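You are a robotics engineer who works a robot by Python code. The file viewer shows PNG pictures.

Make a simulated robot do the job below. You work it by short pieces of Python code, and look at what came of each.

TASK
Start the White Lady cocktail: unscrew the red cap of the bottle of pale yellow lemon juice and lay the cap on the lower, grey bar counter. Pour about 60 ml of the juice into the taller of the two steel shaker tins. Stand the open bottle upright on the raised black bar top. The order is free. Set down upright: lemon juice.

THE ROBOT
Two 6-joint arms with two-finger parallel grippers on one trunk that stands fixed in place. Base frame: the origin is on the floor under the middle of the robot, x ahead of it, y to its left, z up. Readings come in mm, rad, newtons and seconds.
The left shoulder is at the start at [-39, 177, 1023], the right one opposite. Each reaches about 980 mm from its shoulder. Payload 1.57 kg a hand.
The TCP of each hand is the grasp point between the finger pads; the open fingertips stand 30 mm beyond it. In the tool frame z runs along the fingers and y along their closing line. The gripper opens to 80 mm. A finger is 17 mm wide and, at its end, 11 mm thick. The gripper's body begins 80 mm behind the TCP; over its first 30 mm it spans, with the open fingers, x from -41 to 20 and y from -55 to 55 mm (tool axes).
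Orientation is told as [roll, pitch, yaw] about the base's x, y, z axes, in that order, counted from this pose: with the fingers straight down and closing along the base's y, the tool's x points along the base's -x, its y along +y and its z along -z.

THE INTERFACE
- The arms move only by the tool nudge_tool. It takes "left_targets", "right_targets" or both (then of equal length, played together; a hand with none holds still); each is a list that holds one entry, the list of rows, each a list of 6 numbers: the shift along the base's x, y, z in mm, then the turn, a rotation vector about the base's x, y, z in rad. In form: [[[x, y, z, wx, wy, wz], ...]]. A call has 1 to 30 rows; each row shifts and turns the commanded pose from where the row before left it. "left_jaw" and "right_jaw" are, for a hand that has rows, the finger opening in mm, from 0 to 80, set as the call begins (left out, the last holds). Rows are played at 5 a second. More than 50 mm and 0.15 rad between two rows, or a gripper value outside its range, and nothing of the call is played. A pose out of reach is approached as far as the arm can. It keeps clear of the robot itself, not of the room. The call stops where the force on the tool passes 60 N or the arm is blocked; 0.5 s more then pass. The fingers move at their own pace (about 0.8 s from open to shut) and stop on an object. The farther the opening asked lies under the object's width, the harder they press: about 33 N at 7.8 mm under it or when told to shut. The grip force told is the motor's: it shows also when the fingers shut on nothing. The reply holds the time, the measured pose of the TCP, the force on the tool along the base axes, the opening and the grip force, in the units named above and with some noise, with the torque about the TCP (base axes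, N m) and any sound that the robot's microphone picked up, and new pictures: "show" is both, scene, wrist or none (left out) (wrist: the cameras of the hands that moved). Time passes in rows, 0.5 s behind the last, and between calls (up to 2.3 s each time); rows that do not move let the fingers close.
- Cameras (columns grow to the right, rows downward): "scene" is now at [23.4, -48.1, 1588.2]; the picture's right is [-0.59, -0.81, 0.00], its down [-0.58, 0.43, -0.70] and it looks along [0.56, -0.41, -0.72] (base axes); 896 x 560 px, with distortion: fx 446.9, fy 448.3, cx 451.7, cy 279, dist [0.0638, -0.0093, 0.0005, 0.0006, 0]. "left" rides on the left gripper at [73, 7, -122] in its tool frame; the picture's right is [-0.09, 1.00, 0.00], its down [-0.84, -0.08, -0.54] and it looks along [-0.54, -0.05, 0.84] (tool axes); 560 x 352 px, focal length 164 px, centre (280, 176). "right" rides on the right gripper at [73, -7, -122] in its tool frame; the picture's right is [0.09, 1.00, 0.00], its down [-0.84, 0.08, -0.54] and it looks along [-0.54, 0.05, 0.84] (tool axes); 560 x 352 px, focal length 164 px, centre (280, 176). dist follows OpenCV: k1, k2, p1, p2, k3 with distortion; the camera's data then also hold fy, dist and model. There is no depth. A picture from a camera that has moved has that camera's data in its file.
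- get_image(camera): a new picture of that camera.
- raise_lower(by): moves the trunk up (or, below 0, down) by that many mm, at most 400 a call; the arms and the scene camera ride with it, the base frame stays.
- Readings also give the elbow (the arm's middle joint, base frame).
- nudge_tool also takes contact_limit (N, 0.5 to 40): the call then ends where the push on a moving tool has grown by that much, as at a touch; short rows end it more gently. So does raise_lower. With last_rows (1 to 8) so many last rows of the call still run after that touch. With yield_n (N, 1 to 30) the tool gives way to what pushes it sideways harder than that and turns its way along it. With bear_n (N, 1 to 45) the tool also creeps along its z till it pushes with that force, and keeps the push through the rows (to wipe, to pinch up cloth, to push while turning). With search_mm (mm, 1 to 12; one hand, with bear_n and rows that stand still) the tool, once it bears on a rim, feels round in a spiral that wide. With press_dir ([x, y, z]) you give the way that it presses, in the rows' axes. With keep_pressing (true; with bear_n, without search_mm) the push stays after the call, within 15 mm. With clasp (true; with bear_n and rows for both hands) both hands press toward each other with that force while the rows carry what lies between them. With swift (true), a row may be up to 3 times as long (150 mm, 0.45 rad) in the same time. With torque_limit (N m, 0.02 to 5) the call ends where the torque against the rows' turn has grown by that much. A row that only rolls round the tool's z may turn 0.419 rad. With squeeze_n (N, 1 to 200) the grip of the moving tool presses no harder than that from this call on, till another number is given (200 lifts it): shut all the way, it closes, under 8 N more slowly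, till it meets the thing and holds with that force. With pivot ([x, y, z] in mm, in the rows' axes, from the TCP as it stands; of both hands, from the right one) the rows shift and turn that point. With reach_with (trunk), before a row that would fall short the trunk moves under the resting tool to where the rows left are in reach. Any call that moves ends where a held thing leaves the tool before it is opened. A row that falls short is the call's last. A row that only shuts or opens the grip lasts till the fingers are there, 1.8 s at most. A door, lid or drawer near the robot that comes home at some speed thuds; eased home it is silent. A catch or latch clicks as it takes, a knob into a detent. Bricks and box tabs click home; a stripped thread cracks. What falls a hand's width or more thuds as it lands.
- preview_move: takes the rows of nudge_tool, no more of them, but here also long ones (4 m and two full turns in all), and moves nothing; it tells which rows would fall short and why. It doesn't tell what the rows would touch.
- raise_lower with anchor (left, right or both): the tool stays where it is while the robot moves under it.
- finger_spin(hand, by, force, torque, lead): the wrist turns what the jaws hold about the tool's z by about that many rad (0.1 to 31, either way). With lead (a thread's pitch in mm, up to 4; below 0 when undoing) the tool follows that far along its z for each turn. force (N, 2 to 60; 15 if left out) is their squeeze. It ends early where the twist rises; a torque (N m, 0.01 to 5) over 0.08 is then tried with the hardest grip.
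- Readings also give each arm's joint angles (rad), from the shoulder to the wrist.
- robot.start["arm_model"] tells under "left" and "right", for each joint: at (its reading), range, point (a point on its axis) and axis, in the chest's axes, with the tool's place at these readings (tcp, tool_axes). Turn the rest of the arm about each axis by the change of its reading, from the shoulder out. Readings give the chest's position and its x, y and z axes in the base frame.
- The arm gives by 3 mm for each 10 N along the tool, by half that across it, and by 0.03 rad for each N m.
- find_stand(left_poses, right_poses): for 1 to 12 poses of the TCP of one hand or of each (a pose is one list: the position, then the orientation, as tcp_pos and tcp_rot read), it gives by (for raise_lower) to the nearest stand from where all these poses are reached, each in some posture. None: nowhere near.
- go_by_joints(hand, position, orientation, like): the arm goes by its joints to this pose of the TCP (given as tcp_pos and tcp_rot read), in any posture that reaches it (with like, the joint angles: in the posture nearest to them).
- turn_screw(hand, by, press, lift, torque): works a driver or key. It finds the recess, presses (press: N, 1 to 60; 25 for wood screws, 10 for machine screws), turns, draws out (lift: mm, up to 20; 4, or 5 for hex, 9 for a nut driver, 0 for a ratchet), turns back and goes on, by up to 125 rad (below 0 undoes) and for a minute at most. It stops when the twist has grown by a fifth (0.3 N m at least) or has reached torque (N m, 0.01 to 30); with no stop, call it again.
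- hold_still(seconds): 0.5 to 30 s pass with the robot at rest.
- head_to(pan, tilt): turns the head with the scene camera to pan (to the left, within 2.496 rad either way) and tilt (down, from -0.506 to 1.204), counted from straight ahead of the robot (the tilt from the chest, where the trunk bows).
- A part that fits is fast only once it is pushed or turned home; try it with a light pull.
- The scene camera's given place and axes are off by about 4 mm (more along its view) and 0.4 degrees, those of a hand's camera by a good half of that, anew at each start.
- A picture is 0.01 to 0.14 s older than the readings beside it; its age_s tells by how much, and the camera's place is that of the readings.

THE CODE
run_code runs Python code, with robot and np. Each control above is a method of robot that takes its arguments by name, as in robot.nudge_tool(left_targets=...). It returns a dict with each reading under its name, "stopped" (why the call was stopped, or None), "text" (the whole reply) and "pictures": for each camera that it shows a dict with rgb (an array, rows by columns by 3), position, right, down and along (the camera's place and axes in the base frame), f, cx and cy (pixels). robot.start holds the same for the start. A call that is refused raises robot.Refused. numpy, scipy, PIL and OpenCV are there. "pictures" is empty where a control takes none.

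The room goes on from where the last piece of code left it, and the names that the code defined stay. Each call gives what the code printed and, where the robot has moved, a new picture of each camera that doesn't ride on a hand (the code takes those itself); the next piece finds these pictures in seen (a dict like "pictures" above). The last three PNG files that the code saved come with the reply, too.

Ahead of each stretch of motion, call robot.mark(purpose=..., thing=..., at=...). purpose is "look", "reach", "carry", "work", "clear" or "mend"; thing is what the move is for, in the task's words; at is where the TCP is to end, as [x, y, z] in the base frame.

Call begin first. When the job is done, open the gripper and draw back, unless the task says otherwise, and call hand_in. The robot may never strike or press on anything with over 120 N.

Request:
begin()

```text
The code runs in /workdir/runs/start0.
time_s: 0.0
left_tcp_pos: [347.2, 46.9, 1368.6]
left_tcp_rot: [0.0, 0.0, 0.001]
left_force: [0.0, 0.6, 0.5]
left_wrist_torque: [-0.03, 0.02, -0.05]
left_opening: 80.2
left_grip_force: 0.1
left_joint angles: [-0.384, 0.246, 0.0, 0.538, -0.042, 1.468, 0.386]
left_elbow: [74.0, 144.6, 1342.3]
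right_tcp_pos: [279.1, -211.0, 1393.7]
right_tcp_rot: [-0.001, -0.001, 0.0]
right_force: [-0.4, -0.1, 0.0]
right_wrist_torque: [-0.01, 0.0, 0.01]
right_opening: 80.0
right_grip_force: 0.0
right_joint angles: [0.141, 0.005, 0.0, 0.496, 0.016, 1.461, -0.141]
right_elbow: [2.4, -175.1, 1365.5]
trunk travel left (down, up): [-303.0, 25.0]
chest position: [-69.4, 0.5, 1027.1]
chest axes: [[0.9939, -0.0002, -0.1107], [0.0002, 1.0, 0.0], [0.1107, 0.0, 0.9939]]
head pan, tilt: [-0.634, 0.803]
at 0 s; pictures: scene
```

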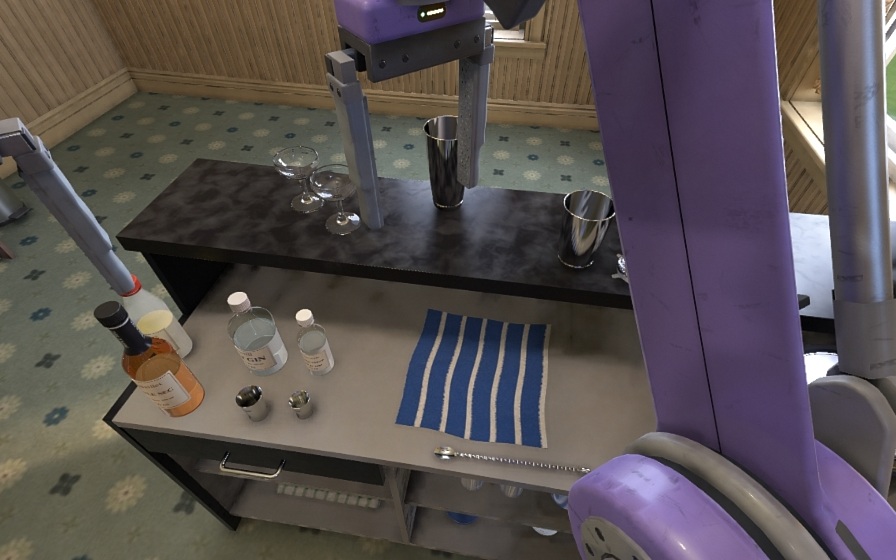

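```python
from PIL import Image
import json
s=robot.start
print(s.keys())
print(s['arm_model'])
for k,v in s['pictures'].items():
    print(k,{a:b for a,b in v.items() if a!='rgb'})
P={}
for c in ['scene','left','right']:
    r=robot.get_image(camera=c)
    p=r['pictures'][c]; P[c]=p
    print(c,{a:b for a,b in p.items() if a!='rgb'})
    im=Image.fromarray(p['rgb']); im=im.resize((im.width*2,im.height*2),Image.LANCZOS); im.save(c+'.png')
```

```text
dict_keys(['stopped', 'text', 'time_s', 'left_tcp_pos', 'left_tcp_rot', 'left_force', 'left_wrist_torque', 'left_opening', 'left_grip_force', 'left_joint angles', 'left_elbow', 'right_tcp_pos', 'right_tcp_rot', 'right_force', 'right_wrist_torque', 'right_opening', 'right_grip_force', 'right_joint angles', 'right_elbow', 'trunk travel left (down, up)', 'chest position', 'chest axes', 'head pan, tilt', 'pictures', 'arm_model'])
{'left': {'at': [-0.38345, 0.24662, 0.0, 0.53774, -0.04154, 1.46782, 0.38537], 'range': [[-2.25147, 2.25147], [-0.90757, 1.46608], [0.0, 0.0], [0.48869, 2.9147], [-2.86234, 2.86234], [-2.00713, 2.00713], [-3.00197, 3.00197]], 'point': [[30.0, 176.6, -161.9], [30.0, 176.6, 0.0], [53.3, 167.2, 99.8], [107.7, 145.2, 332.8], [258.2, 84.5, 604.9], [350.9, 47.1, 604.9], [358.1, 47.1, 540.3]], 'axis': [[0.0, 0.0, 1.0], [0.0, 0.0, 0.0], [0.0, 0.0, 0.0], [0.0, 0.0, 0.0], [-0.9274, 0.3742, 0.0], [0.3738, 0.9266, 0.0416], [-0.1107, 0.0001, 0.9939]], 'slides': [False, False, False, False, False, False, False], 'tcp': [375.3, 47.1, 386.3], 'tool_axes': [[-0.9939, 0.0002, -0.1107], [0.0002, 1.0, -0.0001], [0.1107, -0.0001, -0.9939]]}, 'right': {'at': [0.1405, 0.00593, 0.0, 0.49585, 0.01553, 1.46049, -0.14102], 'range': [[-2.25147, 2.25147], [-0.90757, 1.46608], [0.0, 0.0], [0.48869, 2.9147], [-2.86234, 2.86234], [-2.00713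, 2.00713], [-3.00197, 3.00197]], 'point': [[30.0, -176.6, -161.9], [30.0, -176.6, 0.0], [30.6, -176.6, 103.0], [32.0, -176.8, 343.2], [181.3, -198.0, 621.8], [280.3, -212.0, 621.8], [287.5, -212.0, 557.2]], 'axis': [[0.0, 0.0, -1.0], [0.0, 0.0, 0.0], [0.0, 0.0, 0.0], [0.0, 0.0, 0.0], [0.9902, -0.14, 0.0], [0.14, 0.99, 0.0155], [0.1111, -0.0002, -0.9938]], 'slides': [False, False, False, False, False, False, False], 'tcp': [304.7, -212.0, 403.2], 'tool_axes': [[-0.9938, 0.0004, -0.1111], [0.0004, 1.0, -0.0001], [0.1111, -0.0002, -0.9938]]}}
scene {'position': array([  23.4,  -48.1, 1588.2]), 'right': array([-0.5919, -0.806 ,  0.    ]), 'down': array([-0.5793,  0.4254, -0.6952]), 'along': array([ 0.5604, -0.4115, -0.7188]), 'f': 446.9, 'cx': 451.7, 'cy': 279.0, 'fy': 448.3, 'dist': array([ 0.0638, -0.0093,  0.0005,  0.0006,  0.    ]), 'model': 'radial', 'age_s': 0.133}
right {'position': array([ 205.1, -218.4, 1515.1]), 'right': array([-9.250e-02,  9.957e-01,  4.000e-04]), 'down': array([0.8367, 0.0776, 0.5422]), 'along': array([ 0.5398,  0.0504, -0.8402]), 'f': 163.5, 'cx': 280.0, 'cy': 176.0, 'age_s': 0.112}
left {'position': array([ 274.5,   53.1, 1490.4]), 'right': array([9.280e-02, 9.957e-01, 2.000e-04]), 'down': array([ 0.8366, -0.0781,  0.5422]), 'along': array([ 0.54  , -0.0502, -0.8402]), 'f': 163.5, 'cx': 280.0, 'cy': 176.0, 'age_s': 0.114}
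scene {'position': array([  23.4,  -48.1, 1588.2]), 'right': array([-0.5919, -0.806 ,  0.    ]), 'down': array([-0.5793,  0.4254, -0.6952]), 'along': array([ 0.5604, -0.4115, -0.7188]), 'f': 446.9, 'cx': 451.7, 'cy': 279.0, 'fy': 448.3, 'dist': array([ 0.0638, -0.0093,  0.0005,  0.0006,  0.    ]), 'model': 'radial', 'age_s': 0.133}
left {'position': array([ 274.5,   53.1, 1490.4]), 'right': array([9.280e-02, 9.957e-01, 2.000e-04]), 'down': array([ 0.8366, -0.0781,  0.5422]), 'along': array([ 0.54  , -0.0502, -0.8402]), 'f': 163.5, 'cx': 280.0, 'cy': 176.0, 'age_s': 0.114}
right {'position': array([ 205.1, -218.4, 1515.1]), 'right': array([-9.250e-02,  9.957e-01,  4.000e-04]), 'down': array([0.8367, 0.0776, 0.5422]), 'along': array([ 0.5398,  0.0504, -0.8402]), 'f': 163.5, 'cx': 280.0, 'cy': 176.0, 'age_s': 0.112}
at 0 s; pictures: scene.png, left.png, right.png
```

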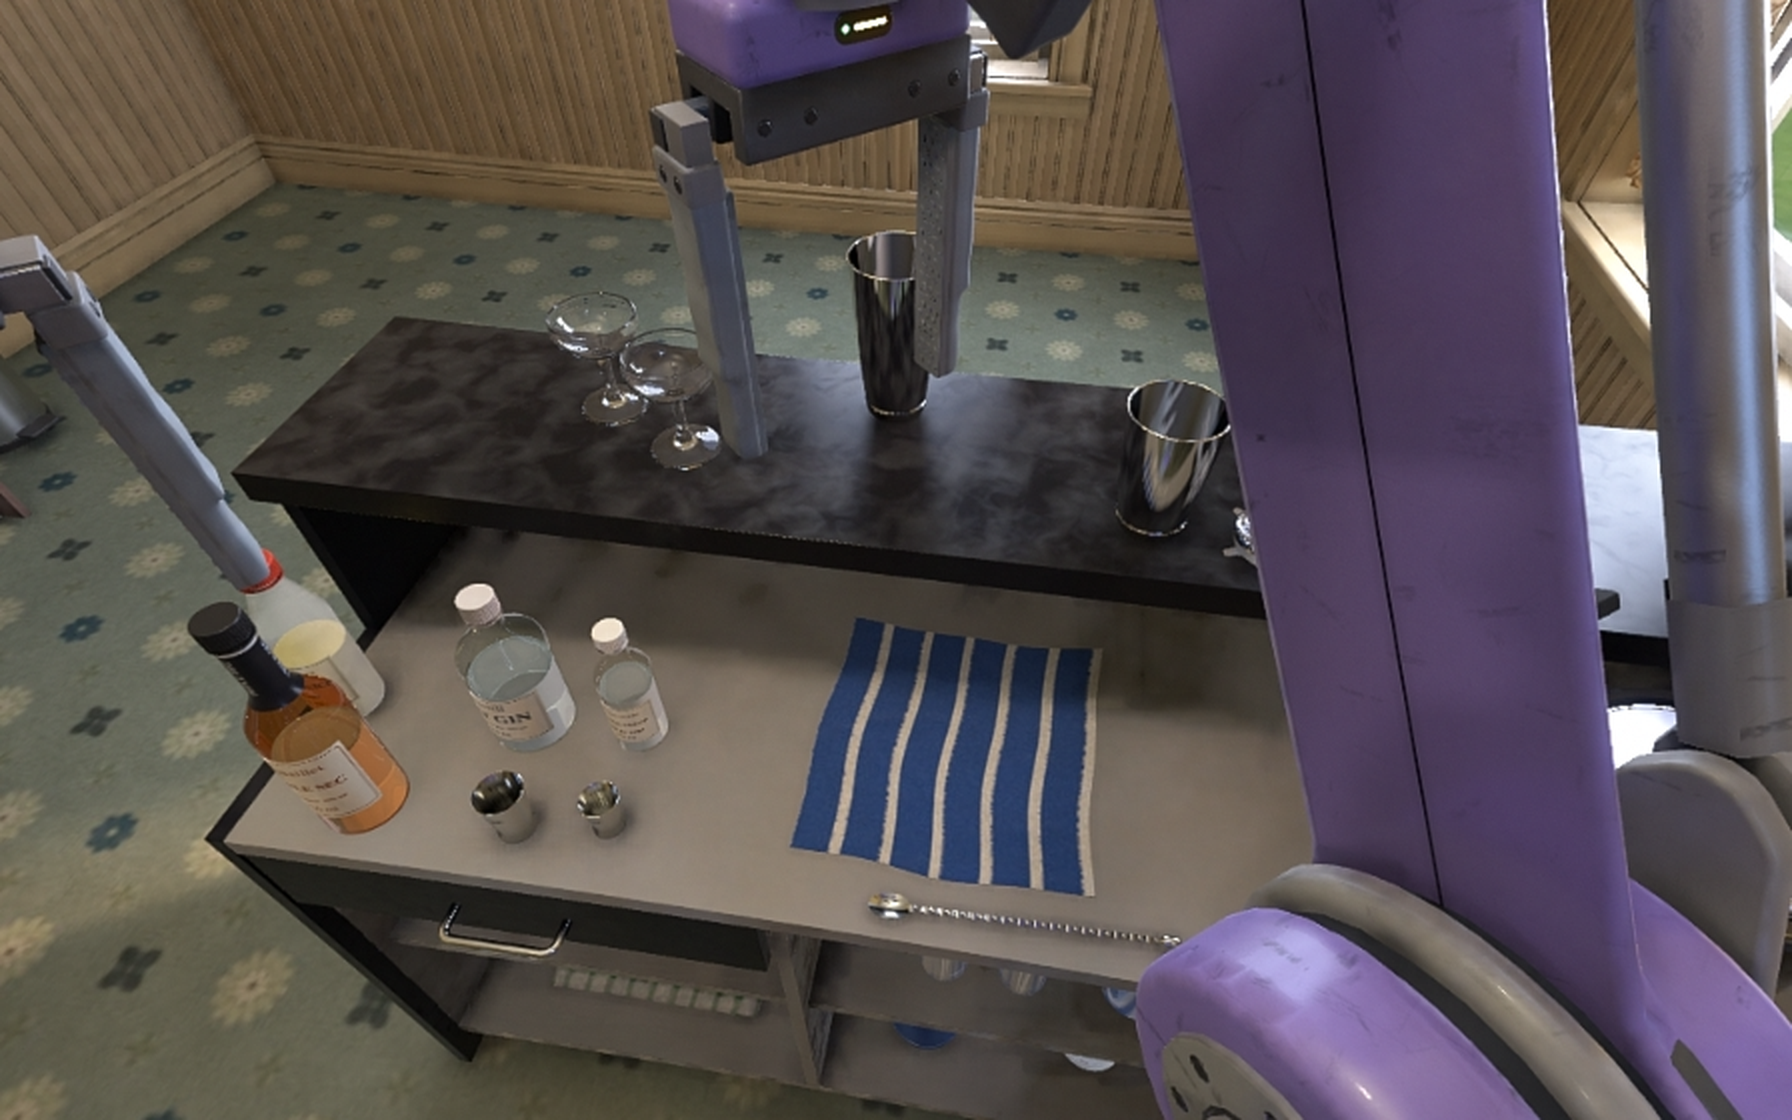

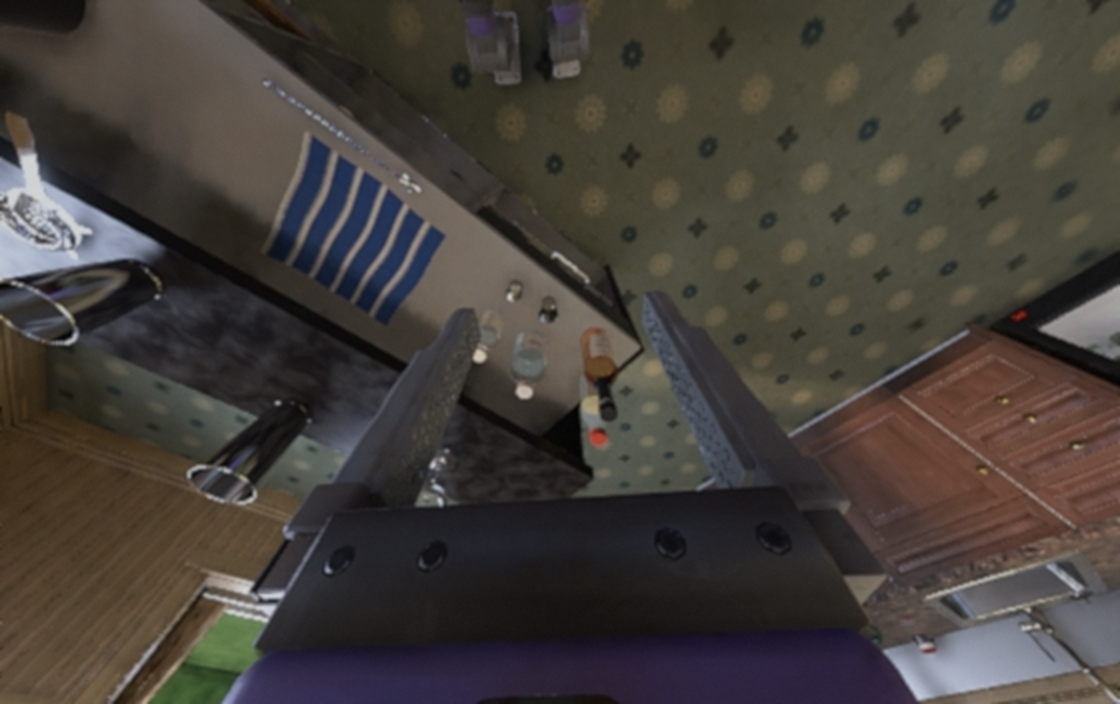

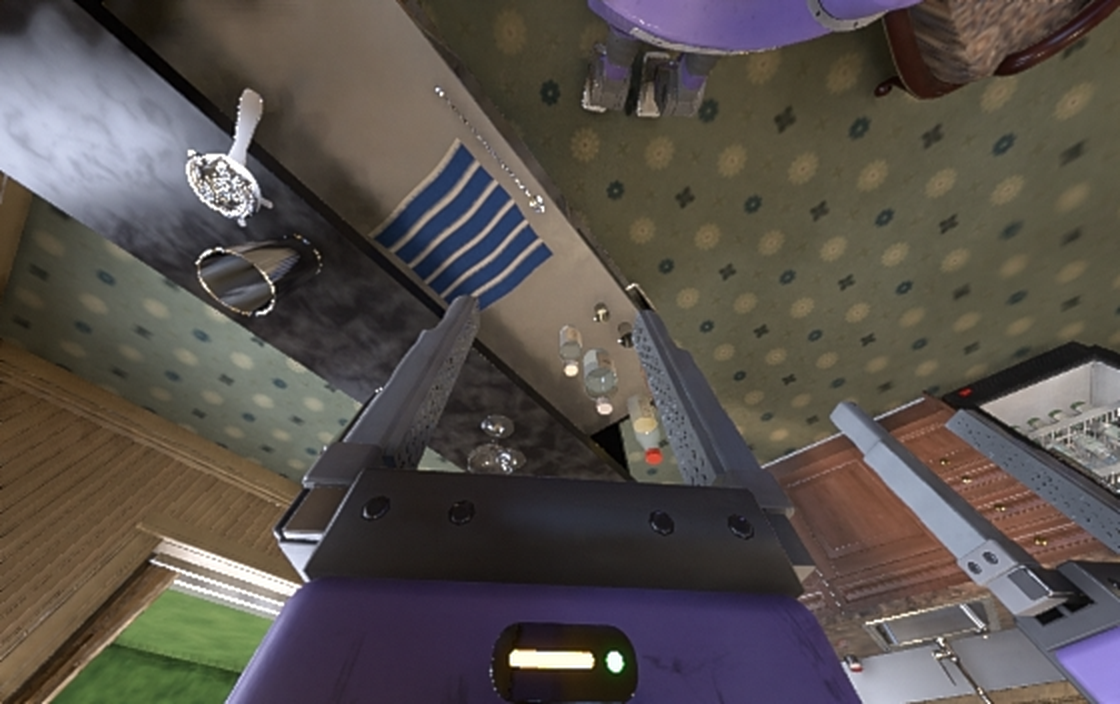

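```python
import cv2
from PIL import ImageDraw
from scipy.spatial.transform import Rotation as Rot
from scipy.optimize import least_squares
def KD(p):
    K=np.array([[p['f'],0,p['cx']],[0,p.get('fy',p['f']),p['cy']],[0,0,1.]])
    D=np.array(p.get('dist',np.zeros(5)),float)
    return K,D
def Rc(p): return np.array([p['right'],p['down'],p['along']],float)
def ray(p,u,v):
    K,D=KD(p)
    x,y=cv2.undistortPoints(np.array([[[u,v]]],float),K,D)[0,0]
    d=Rc(p).T@np.array([x,y,1.]); return np.array(p['position'],float),d/np.linalg.norm(d)
def proj(p,X):
    X=np.atleast_2d(np.array(X,float))
    K,D=KD(p)
    Xc=(X-np.array(p['position']))@Rc(p).T
    return cv2.projectPoints(Xc,np.zeros(3),np.zeros(3),K,D)[0][:,0,:]
def atz(p,u,v,z):
    o,d=ray(p,u,v); return o+d*(z-o[2])/d[2]
def tri(obs):
    A=np.zeros((3,3));b=np.zeros(3);rs=[]
    for p,u,v in obs:
        o,d=ray(p,u,v);M=np.eye(3)-np.outer(d,d);A+=M;b+=M@o;rs.append((o,M))
    X=np.linalg.solve(A,b)
    return X.round(1),[round(float(np.linalg.norm(M@(X-o))),1) for o,M in rs]
def crop(p,box,sc,name,grid=10,pts=None,gain=1.0):
    a=p['rgb']
    if gain!=1: a=np.clip(255*(a/255.)**(1/gain),0,255).astype(np.uint8)
    im=Image.fromarray(a).crop(box); im=im.resize((im.width*sc,im.height*sc),Image.BICUBIC)
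    d=ImageDraw.Draw(im)
    if grid:
        for x in range((box[0]//grid+1)*grid,box[2],grid):
            X=(x-box[0]+.5)*sc; d.line([(X,0),(X,8)],fill=(0,255,0)); d.text((X+2,8),str(x),fill=(0,255,0))
        for y in range((box[1]//grid+1)*grid,box[3],grid):
            Y=(y-box[1]+.5)*sc; d.line([(0,Y),(8,Y)],fill=(0,255,0)); d.text((10,Y-5),str(y),fill=(0,255,0))
        for x in range((box[0]//grid+1)*grid,box[2],grid):
            for y in range((box[1]//grid+1)*grid,box[3],grid):
                X=(x-box[0]+.5)*sc;Y=(y-box[1]+.5)*sc; d.ellipse([X-1,Y-1,X+1,Y+1],fill=(0,255,0))
    if pts is not None:
        for u,v in pts:
            X=(u-box[0]+.5)*sc;Y=(v-box[1]+.5)*sc; d.ellipse([X-1.5,Y-1.5,X+1.5,Y+1.5],fill=(255,0,255))
    im.save(name); return im
P0=dict(P)
crop(P['scene'],(85,260,235,440),7,'a.png')
crop(P['left'],(225,130,335,250),10,'b.png')
crop(P['right'],(265,135,355,250),10,'c.png')
```

```text
at 0 s; pictures: a.png, b.png, c.png
```

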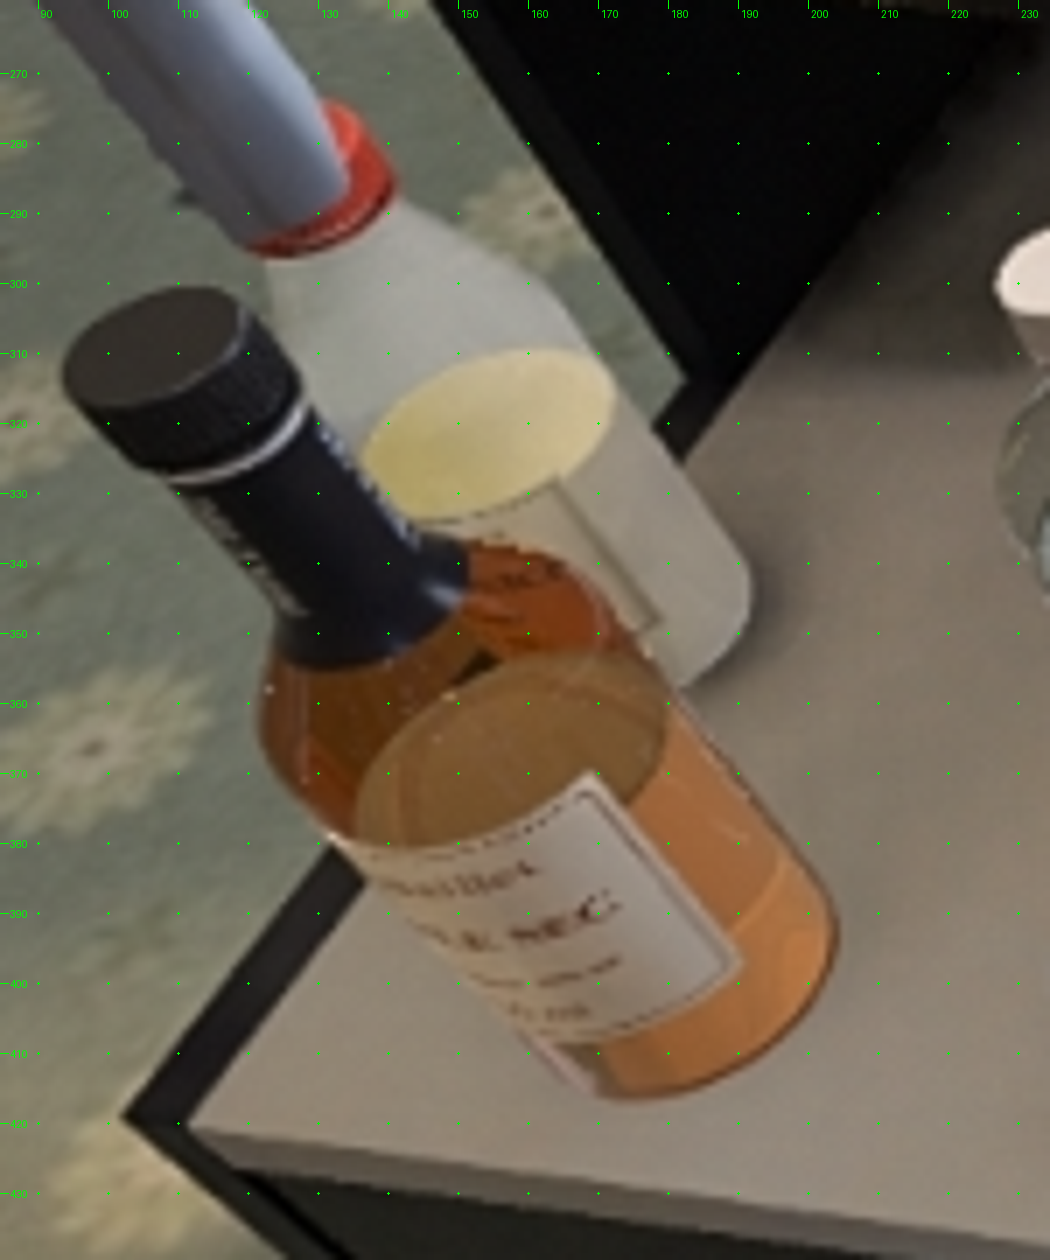

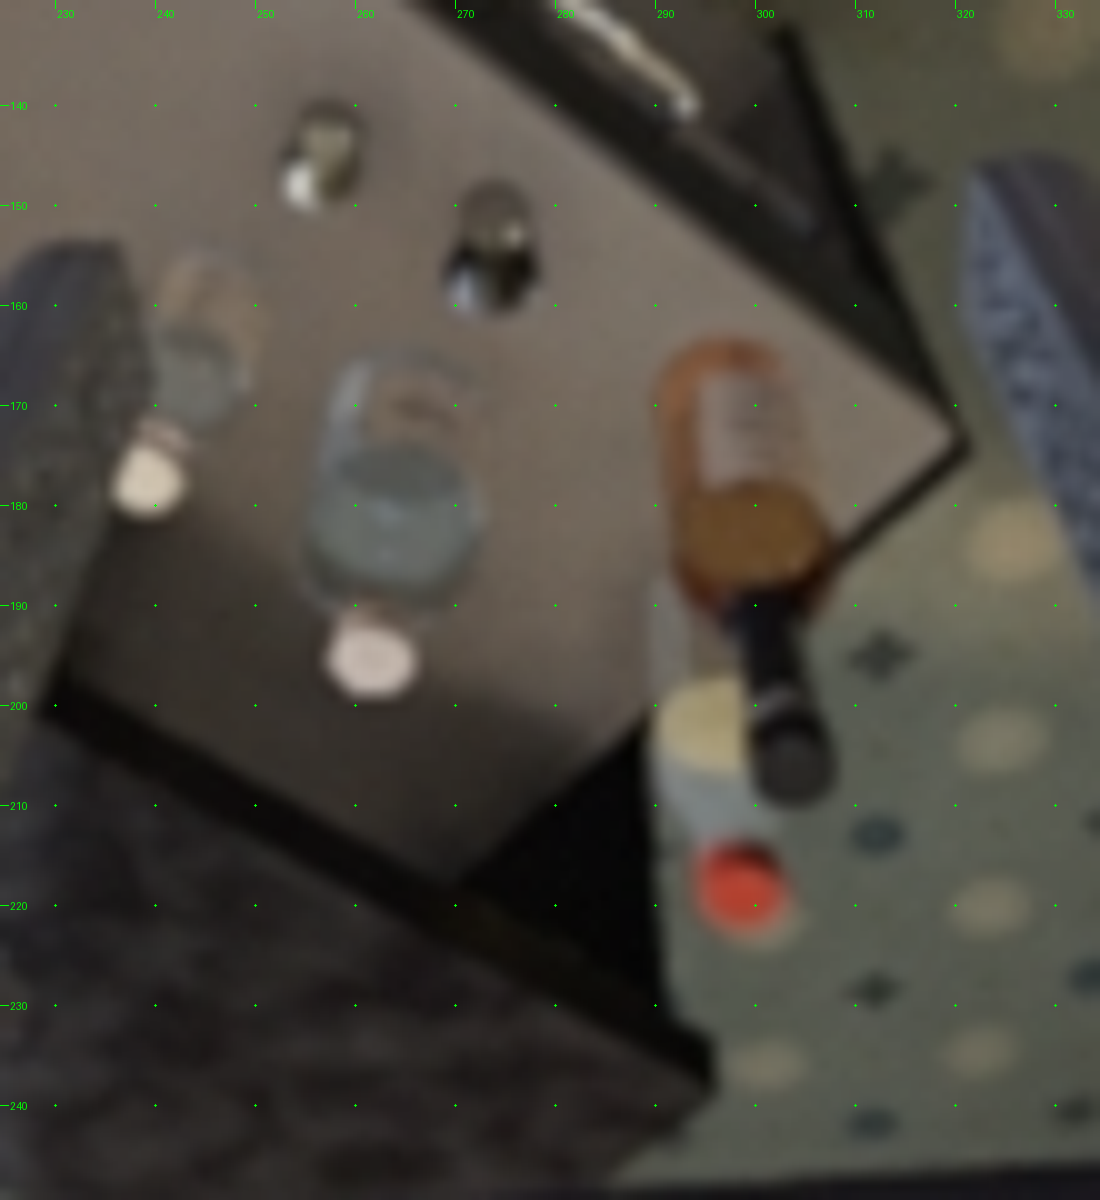

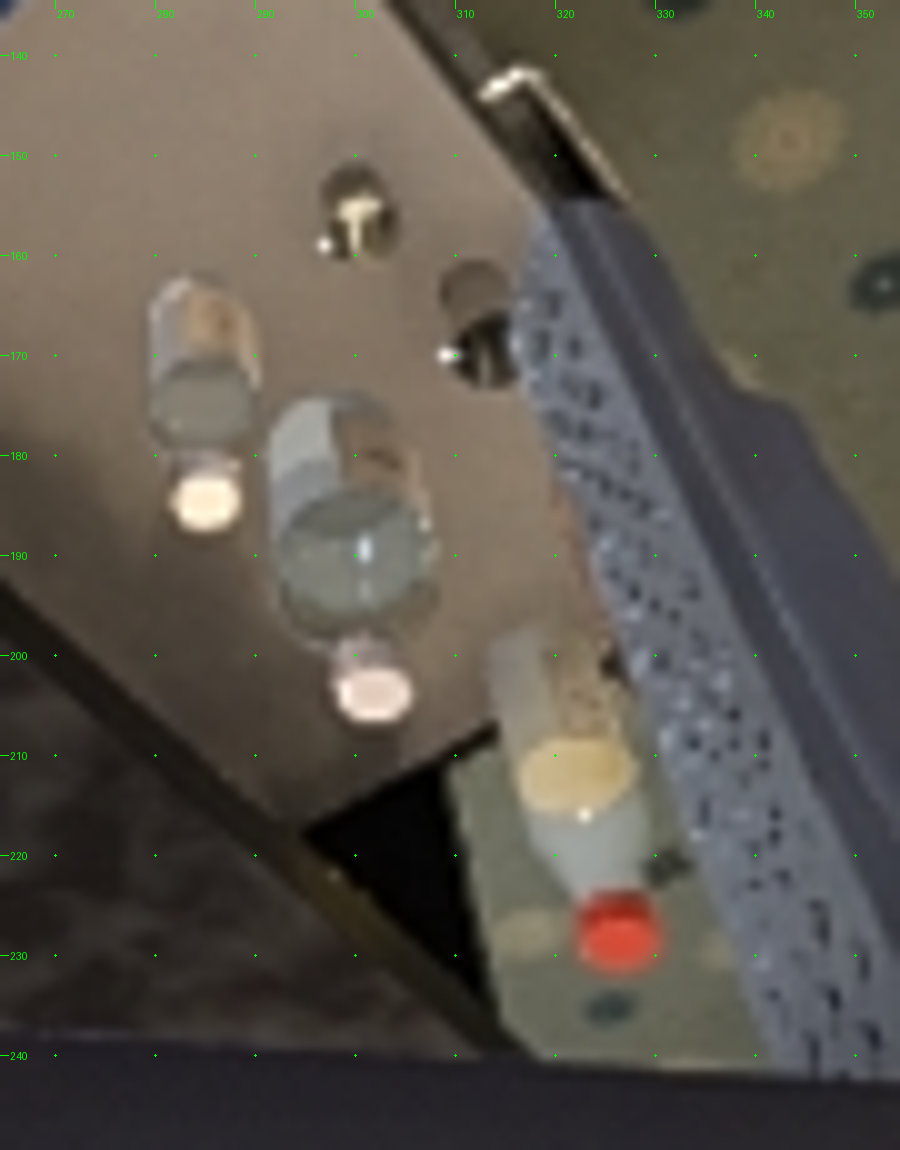

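```python
crop(P['scene'],(400,100,640,290),6,'a.png',gain=1.4)
crop(P['left'],(0,110,170,270),8,'b.png',gain=1.4)
crop(P['right'],(80,40,290,210),7,'c.png',gain=1.2)
```

```text
at 0 s; pictures: a.png, b.png, c.png
```

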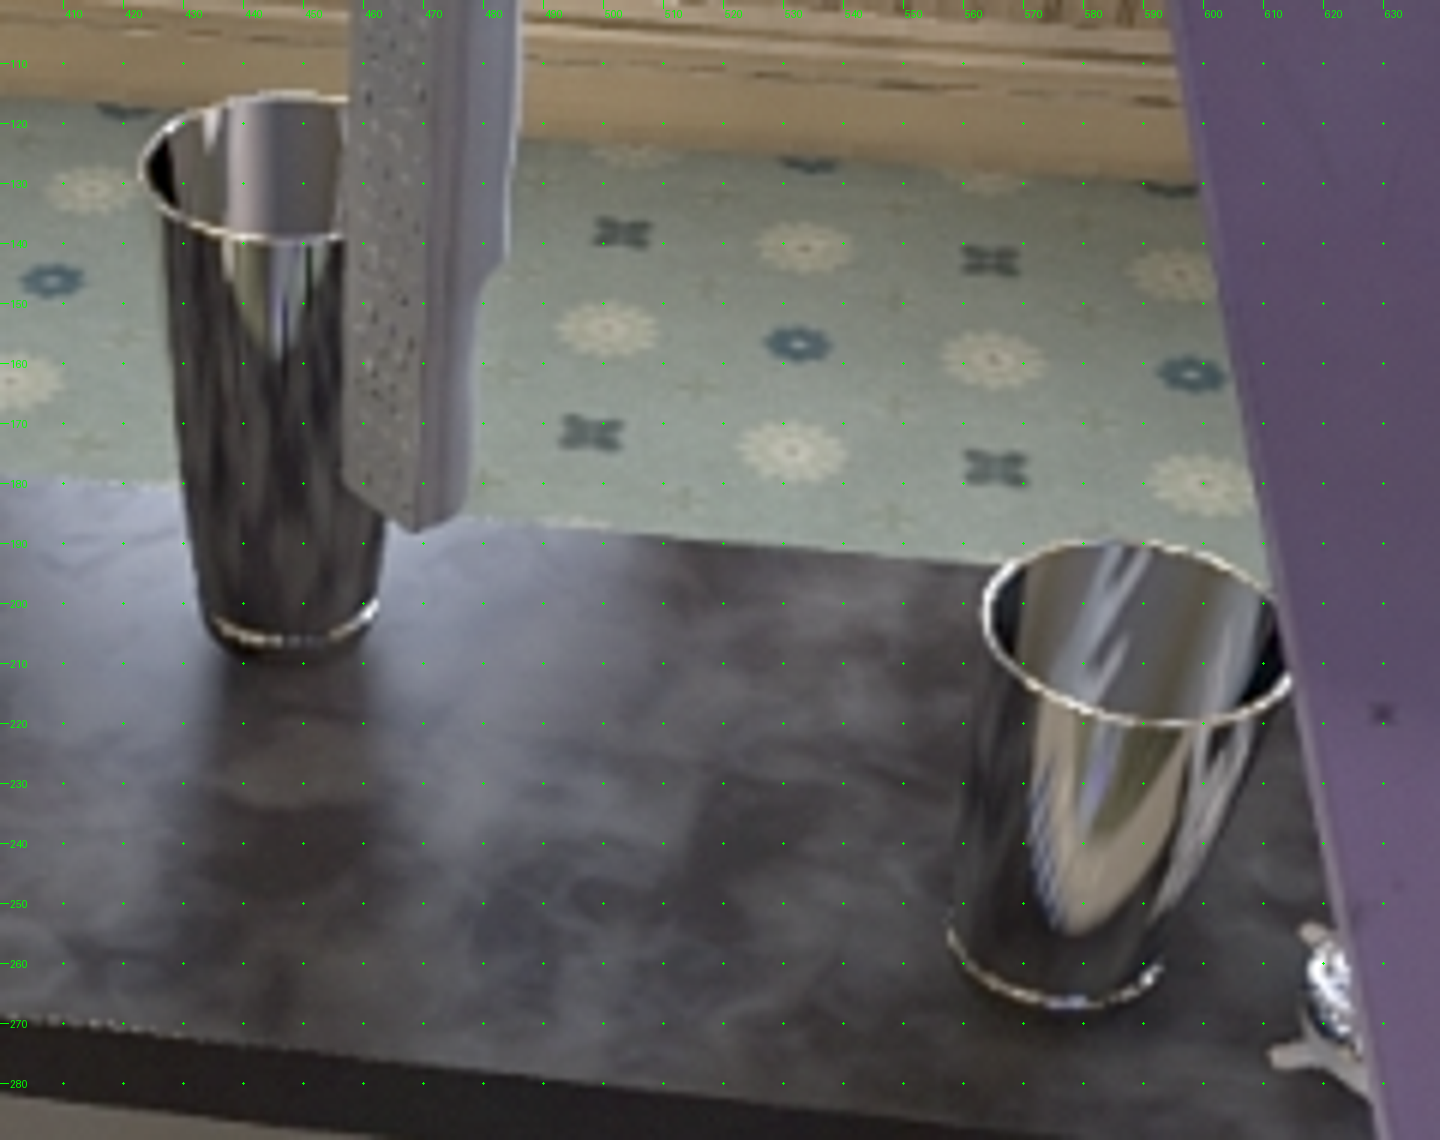

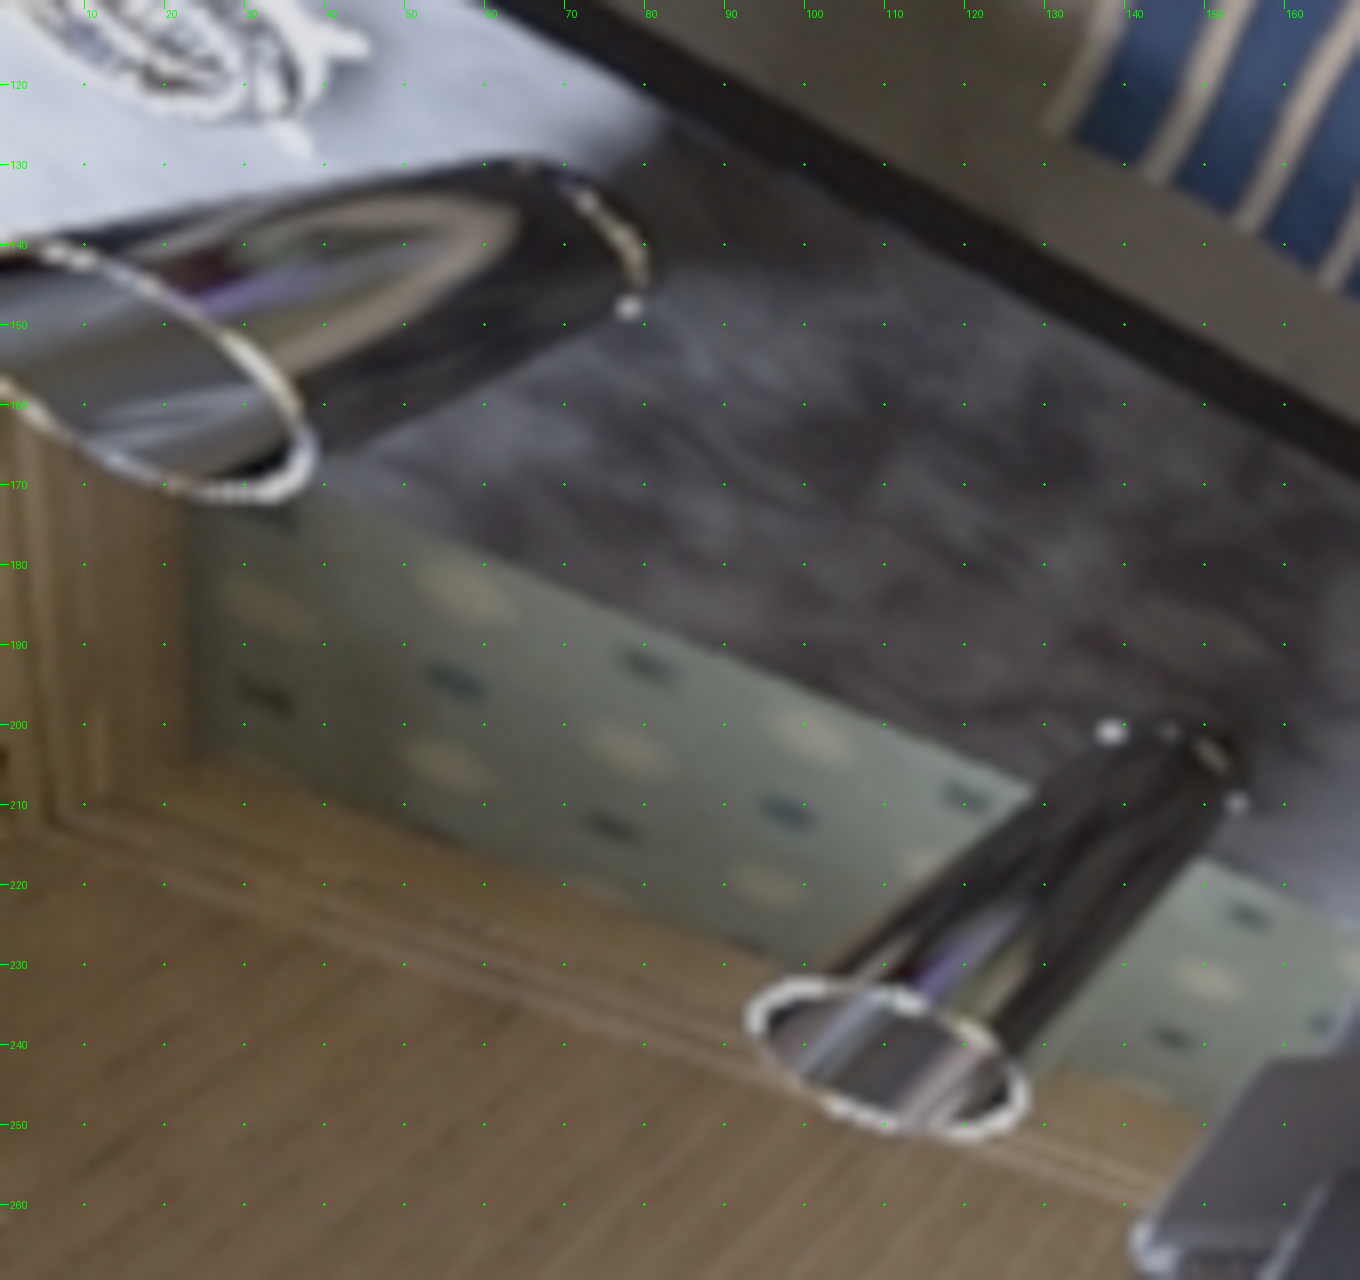

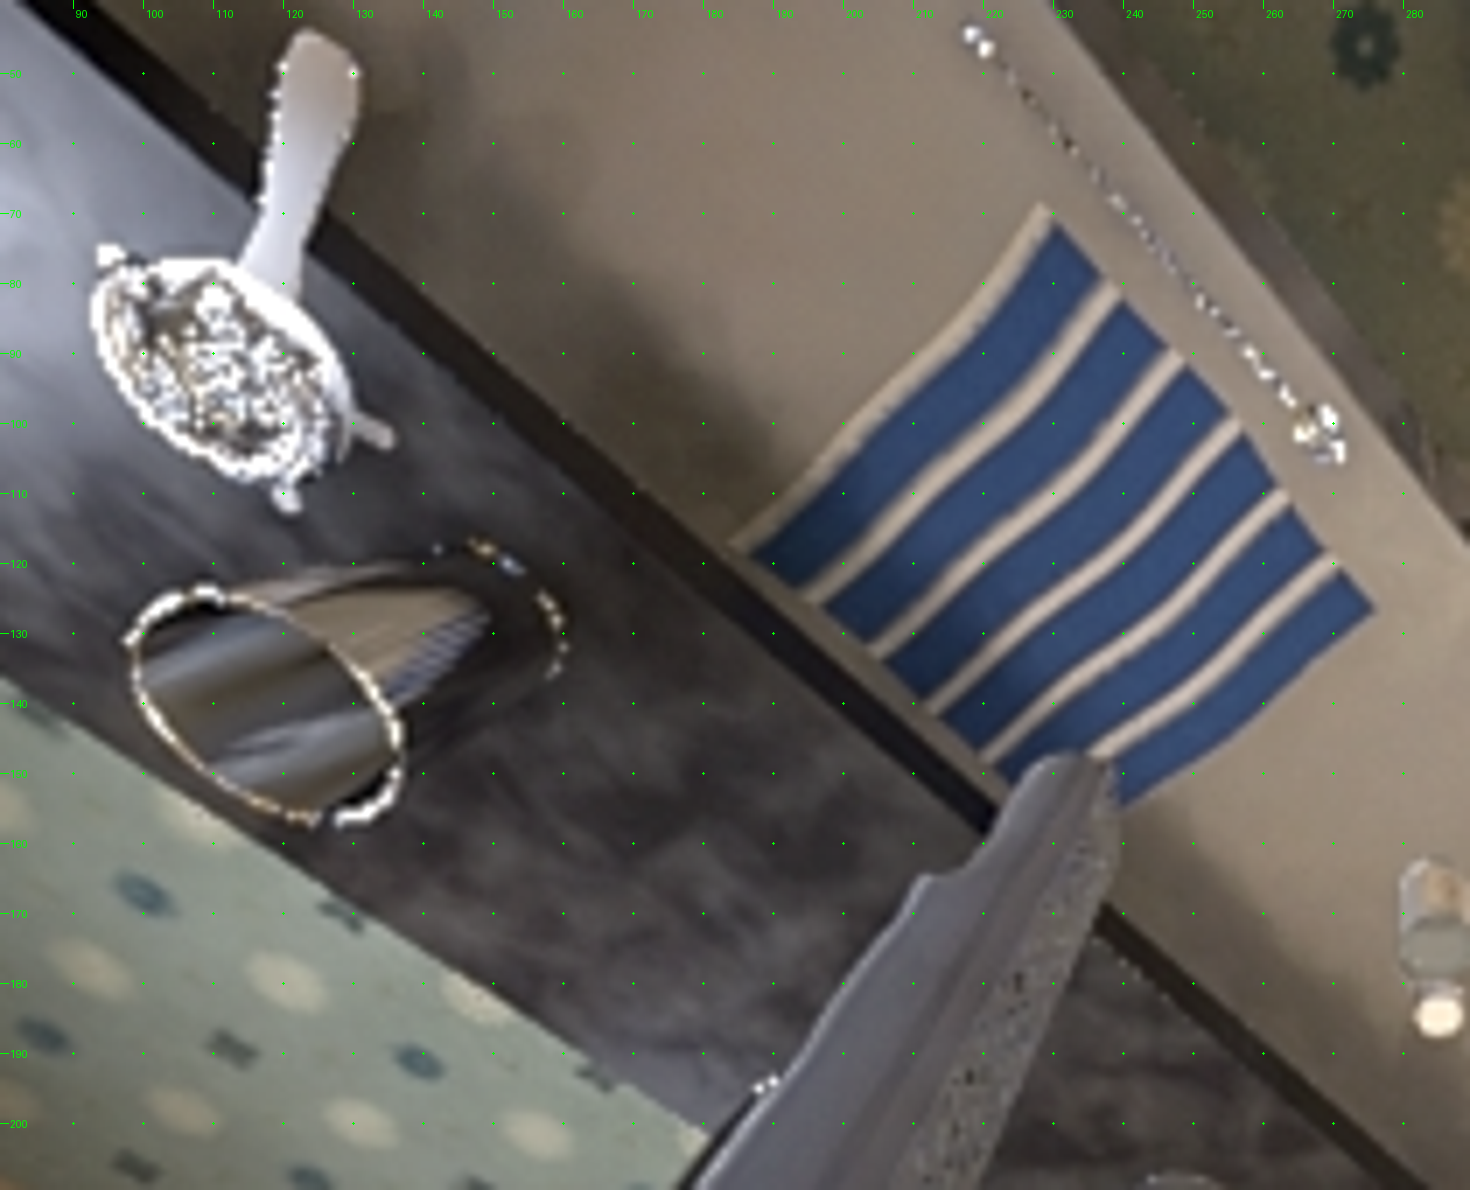

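```python
crop(P['scene'],(210,280,360,430),8,'a.png')
crop(P['scene'],(100,130,400,290),5,'b.png',gain=1.5)
crop(P['scene'],(380,290,600,490),6,'c.png')
```

```text
at 0 s; pictures: a.png, b.png, c.png
```

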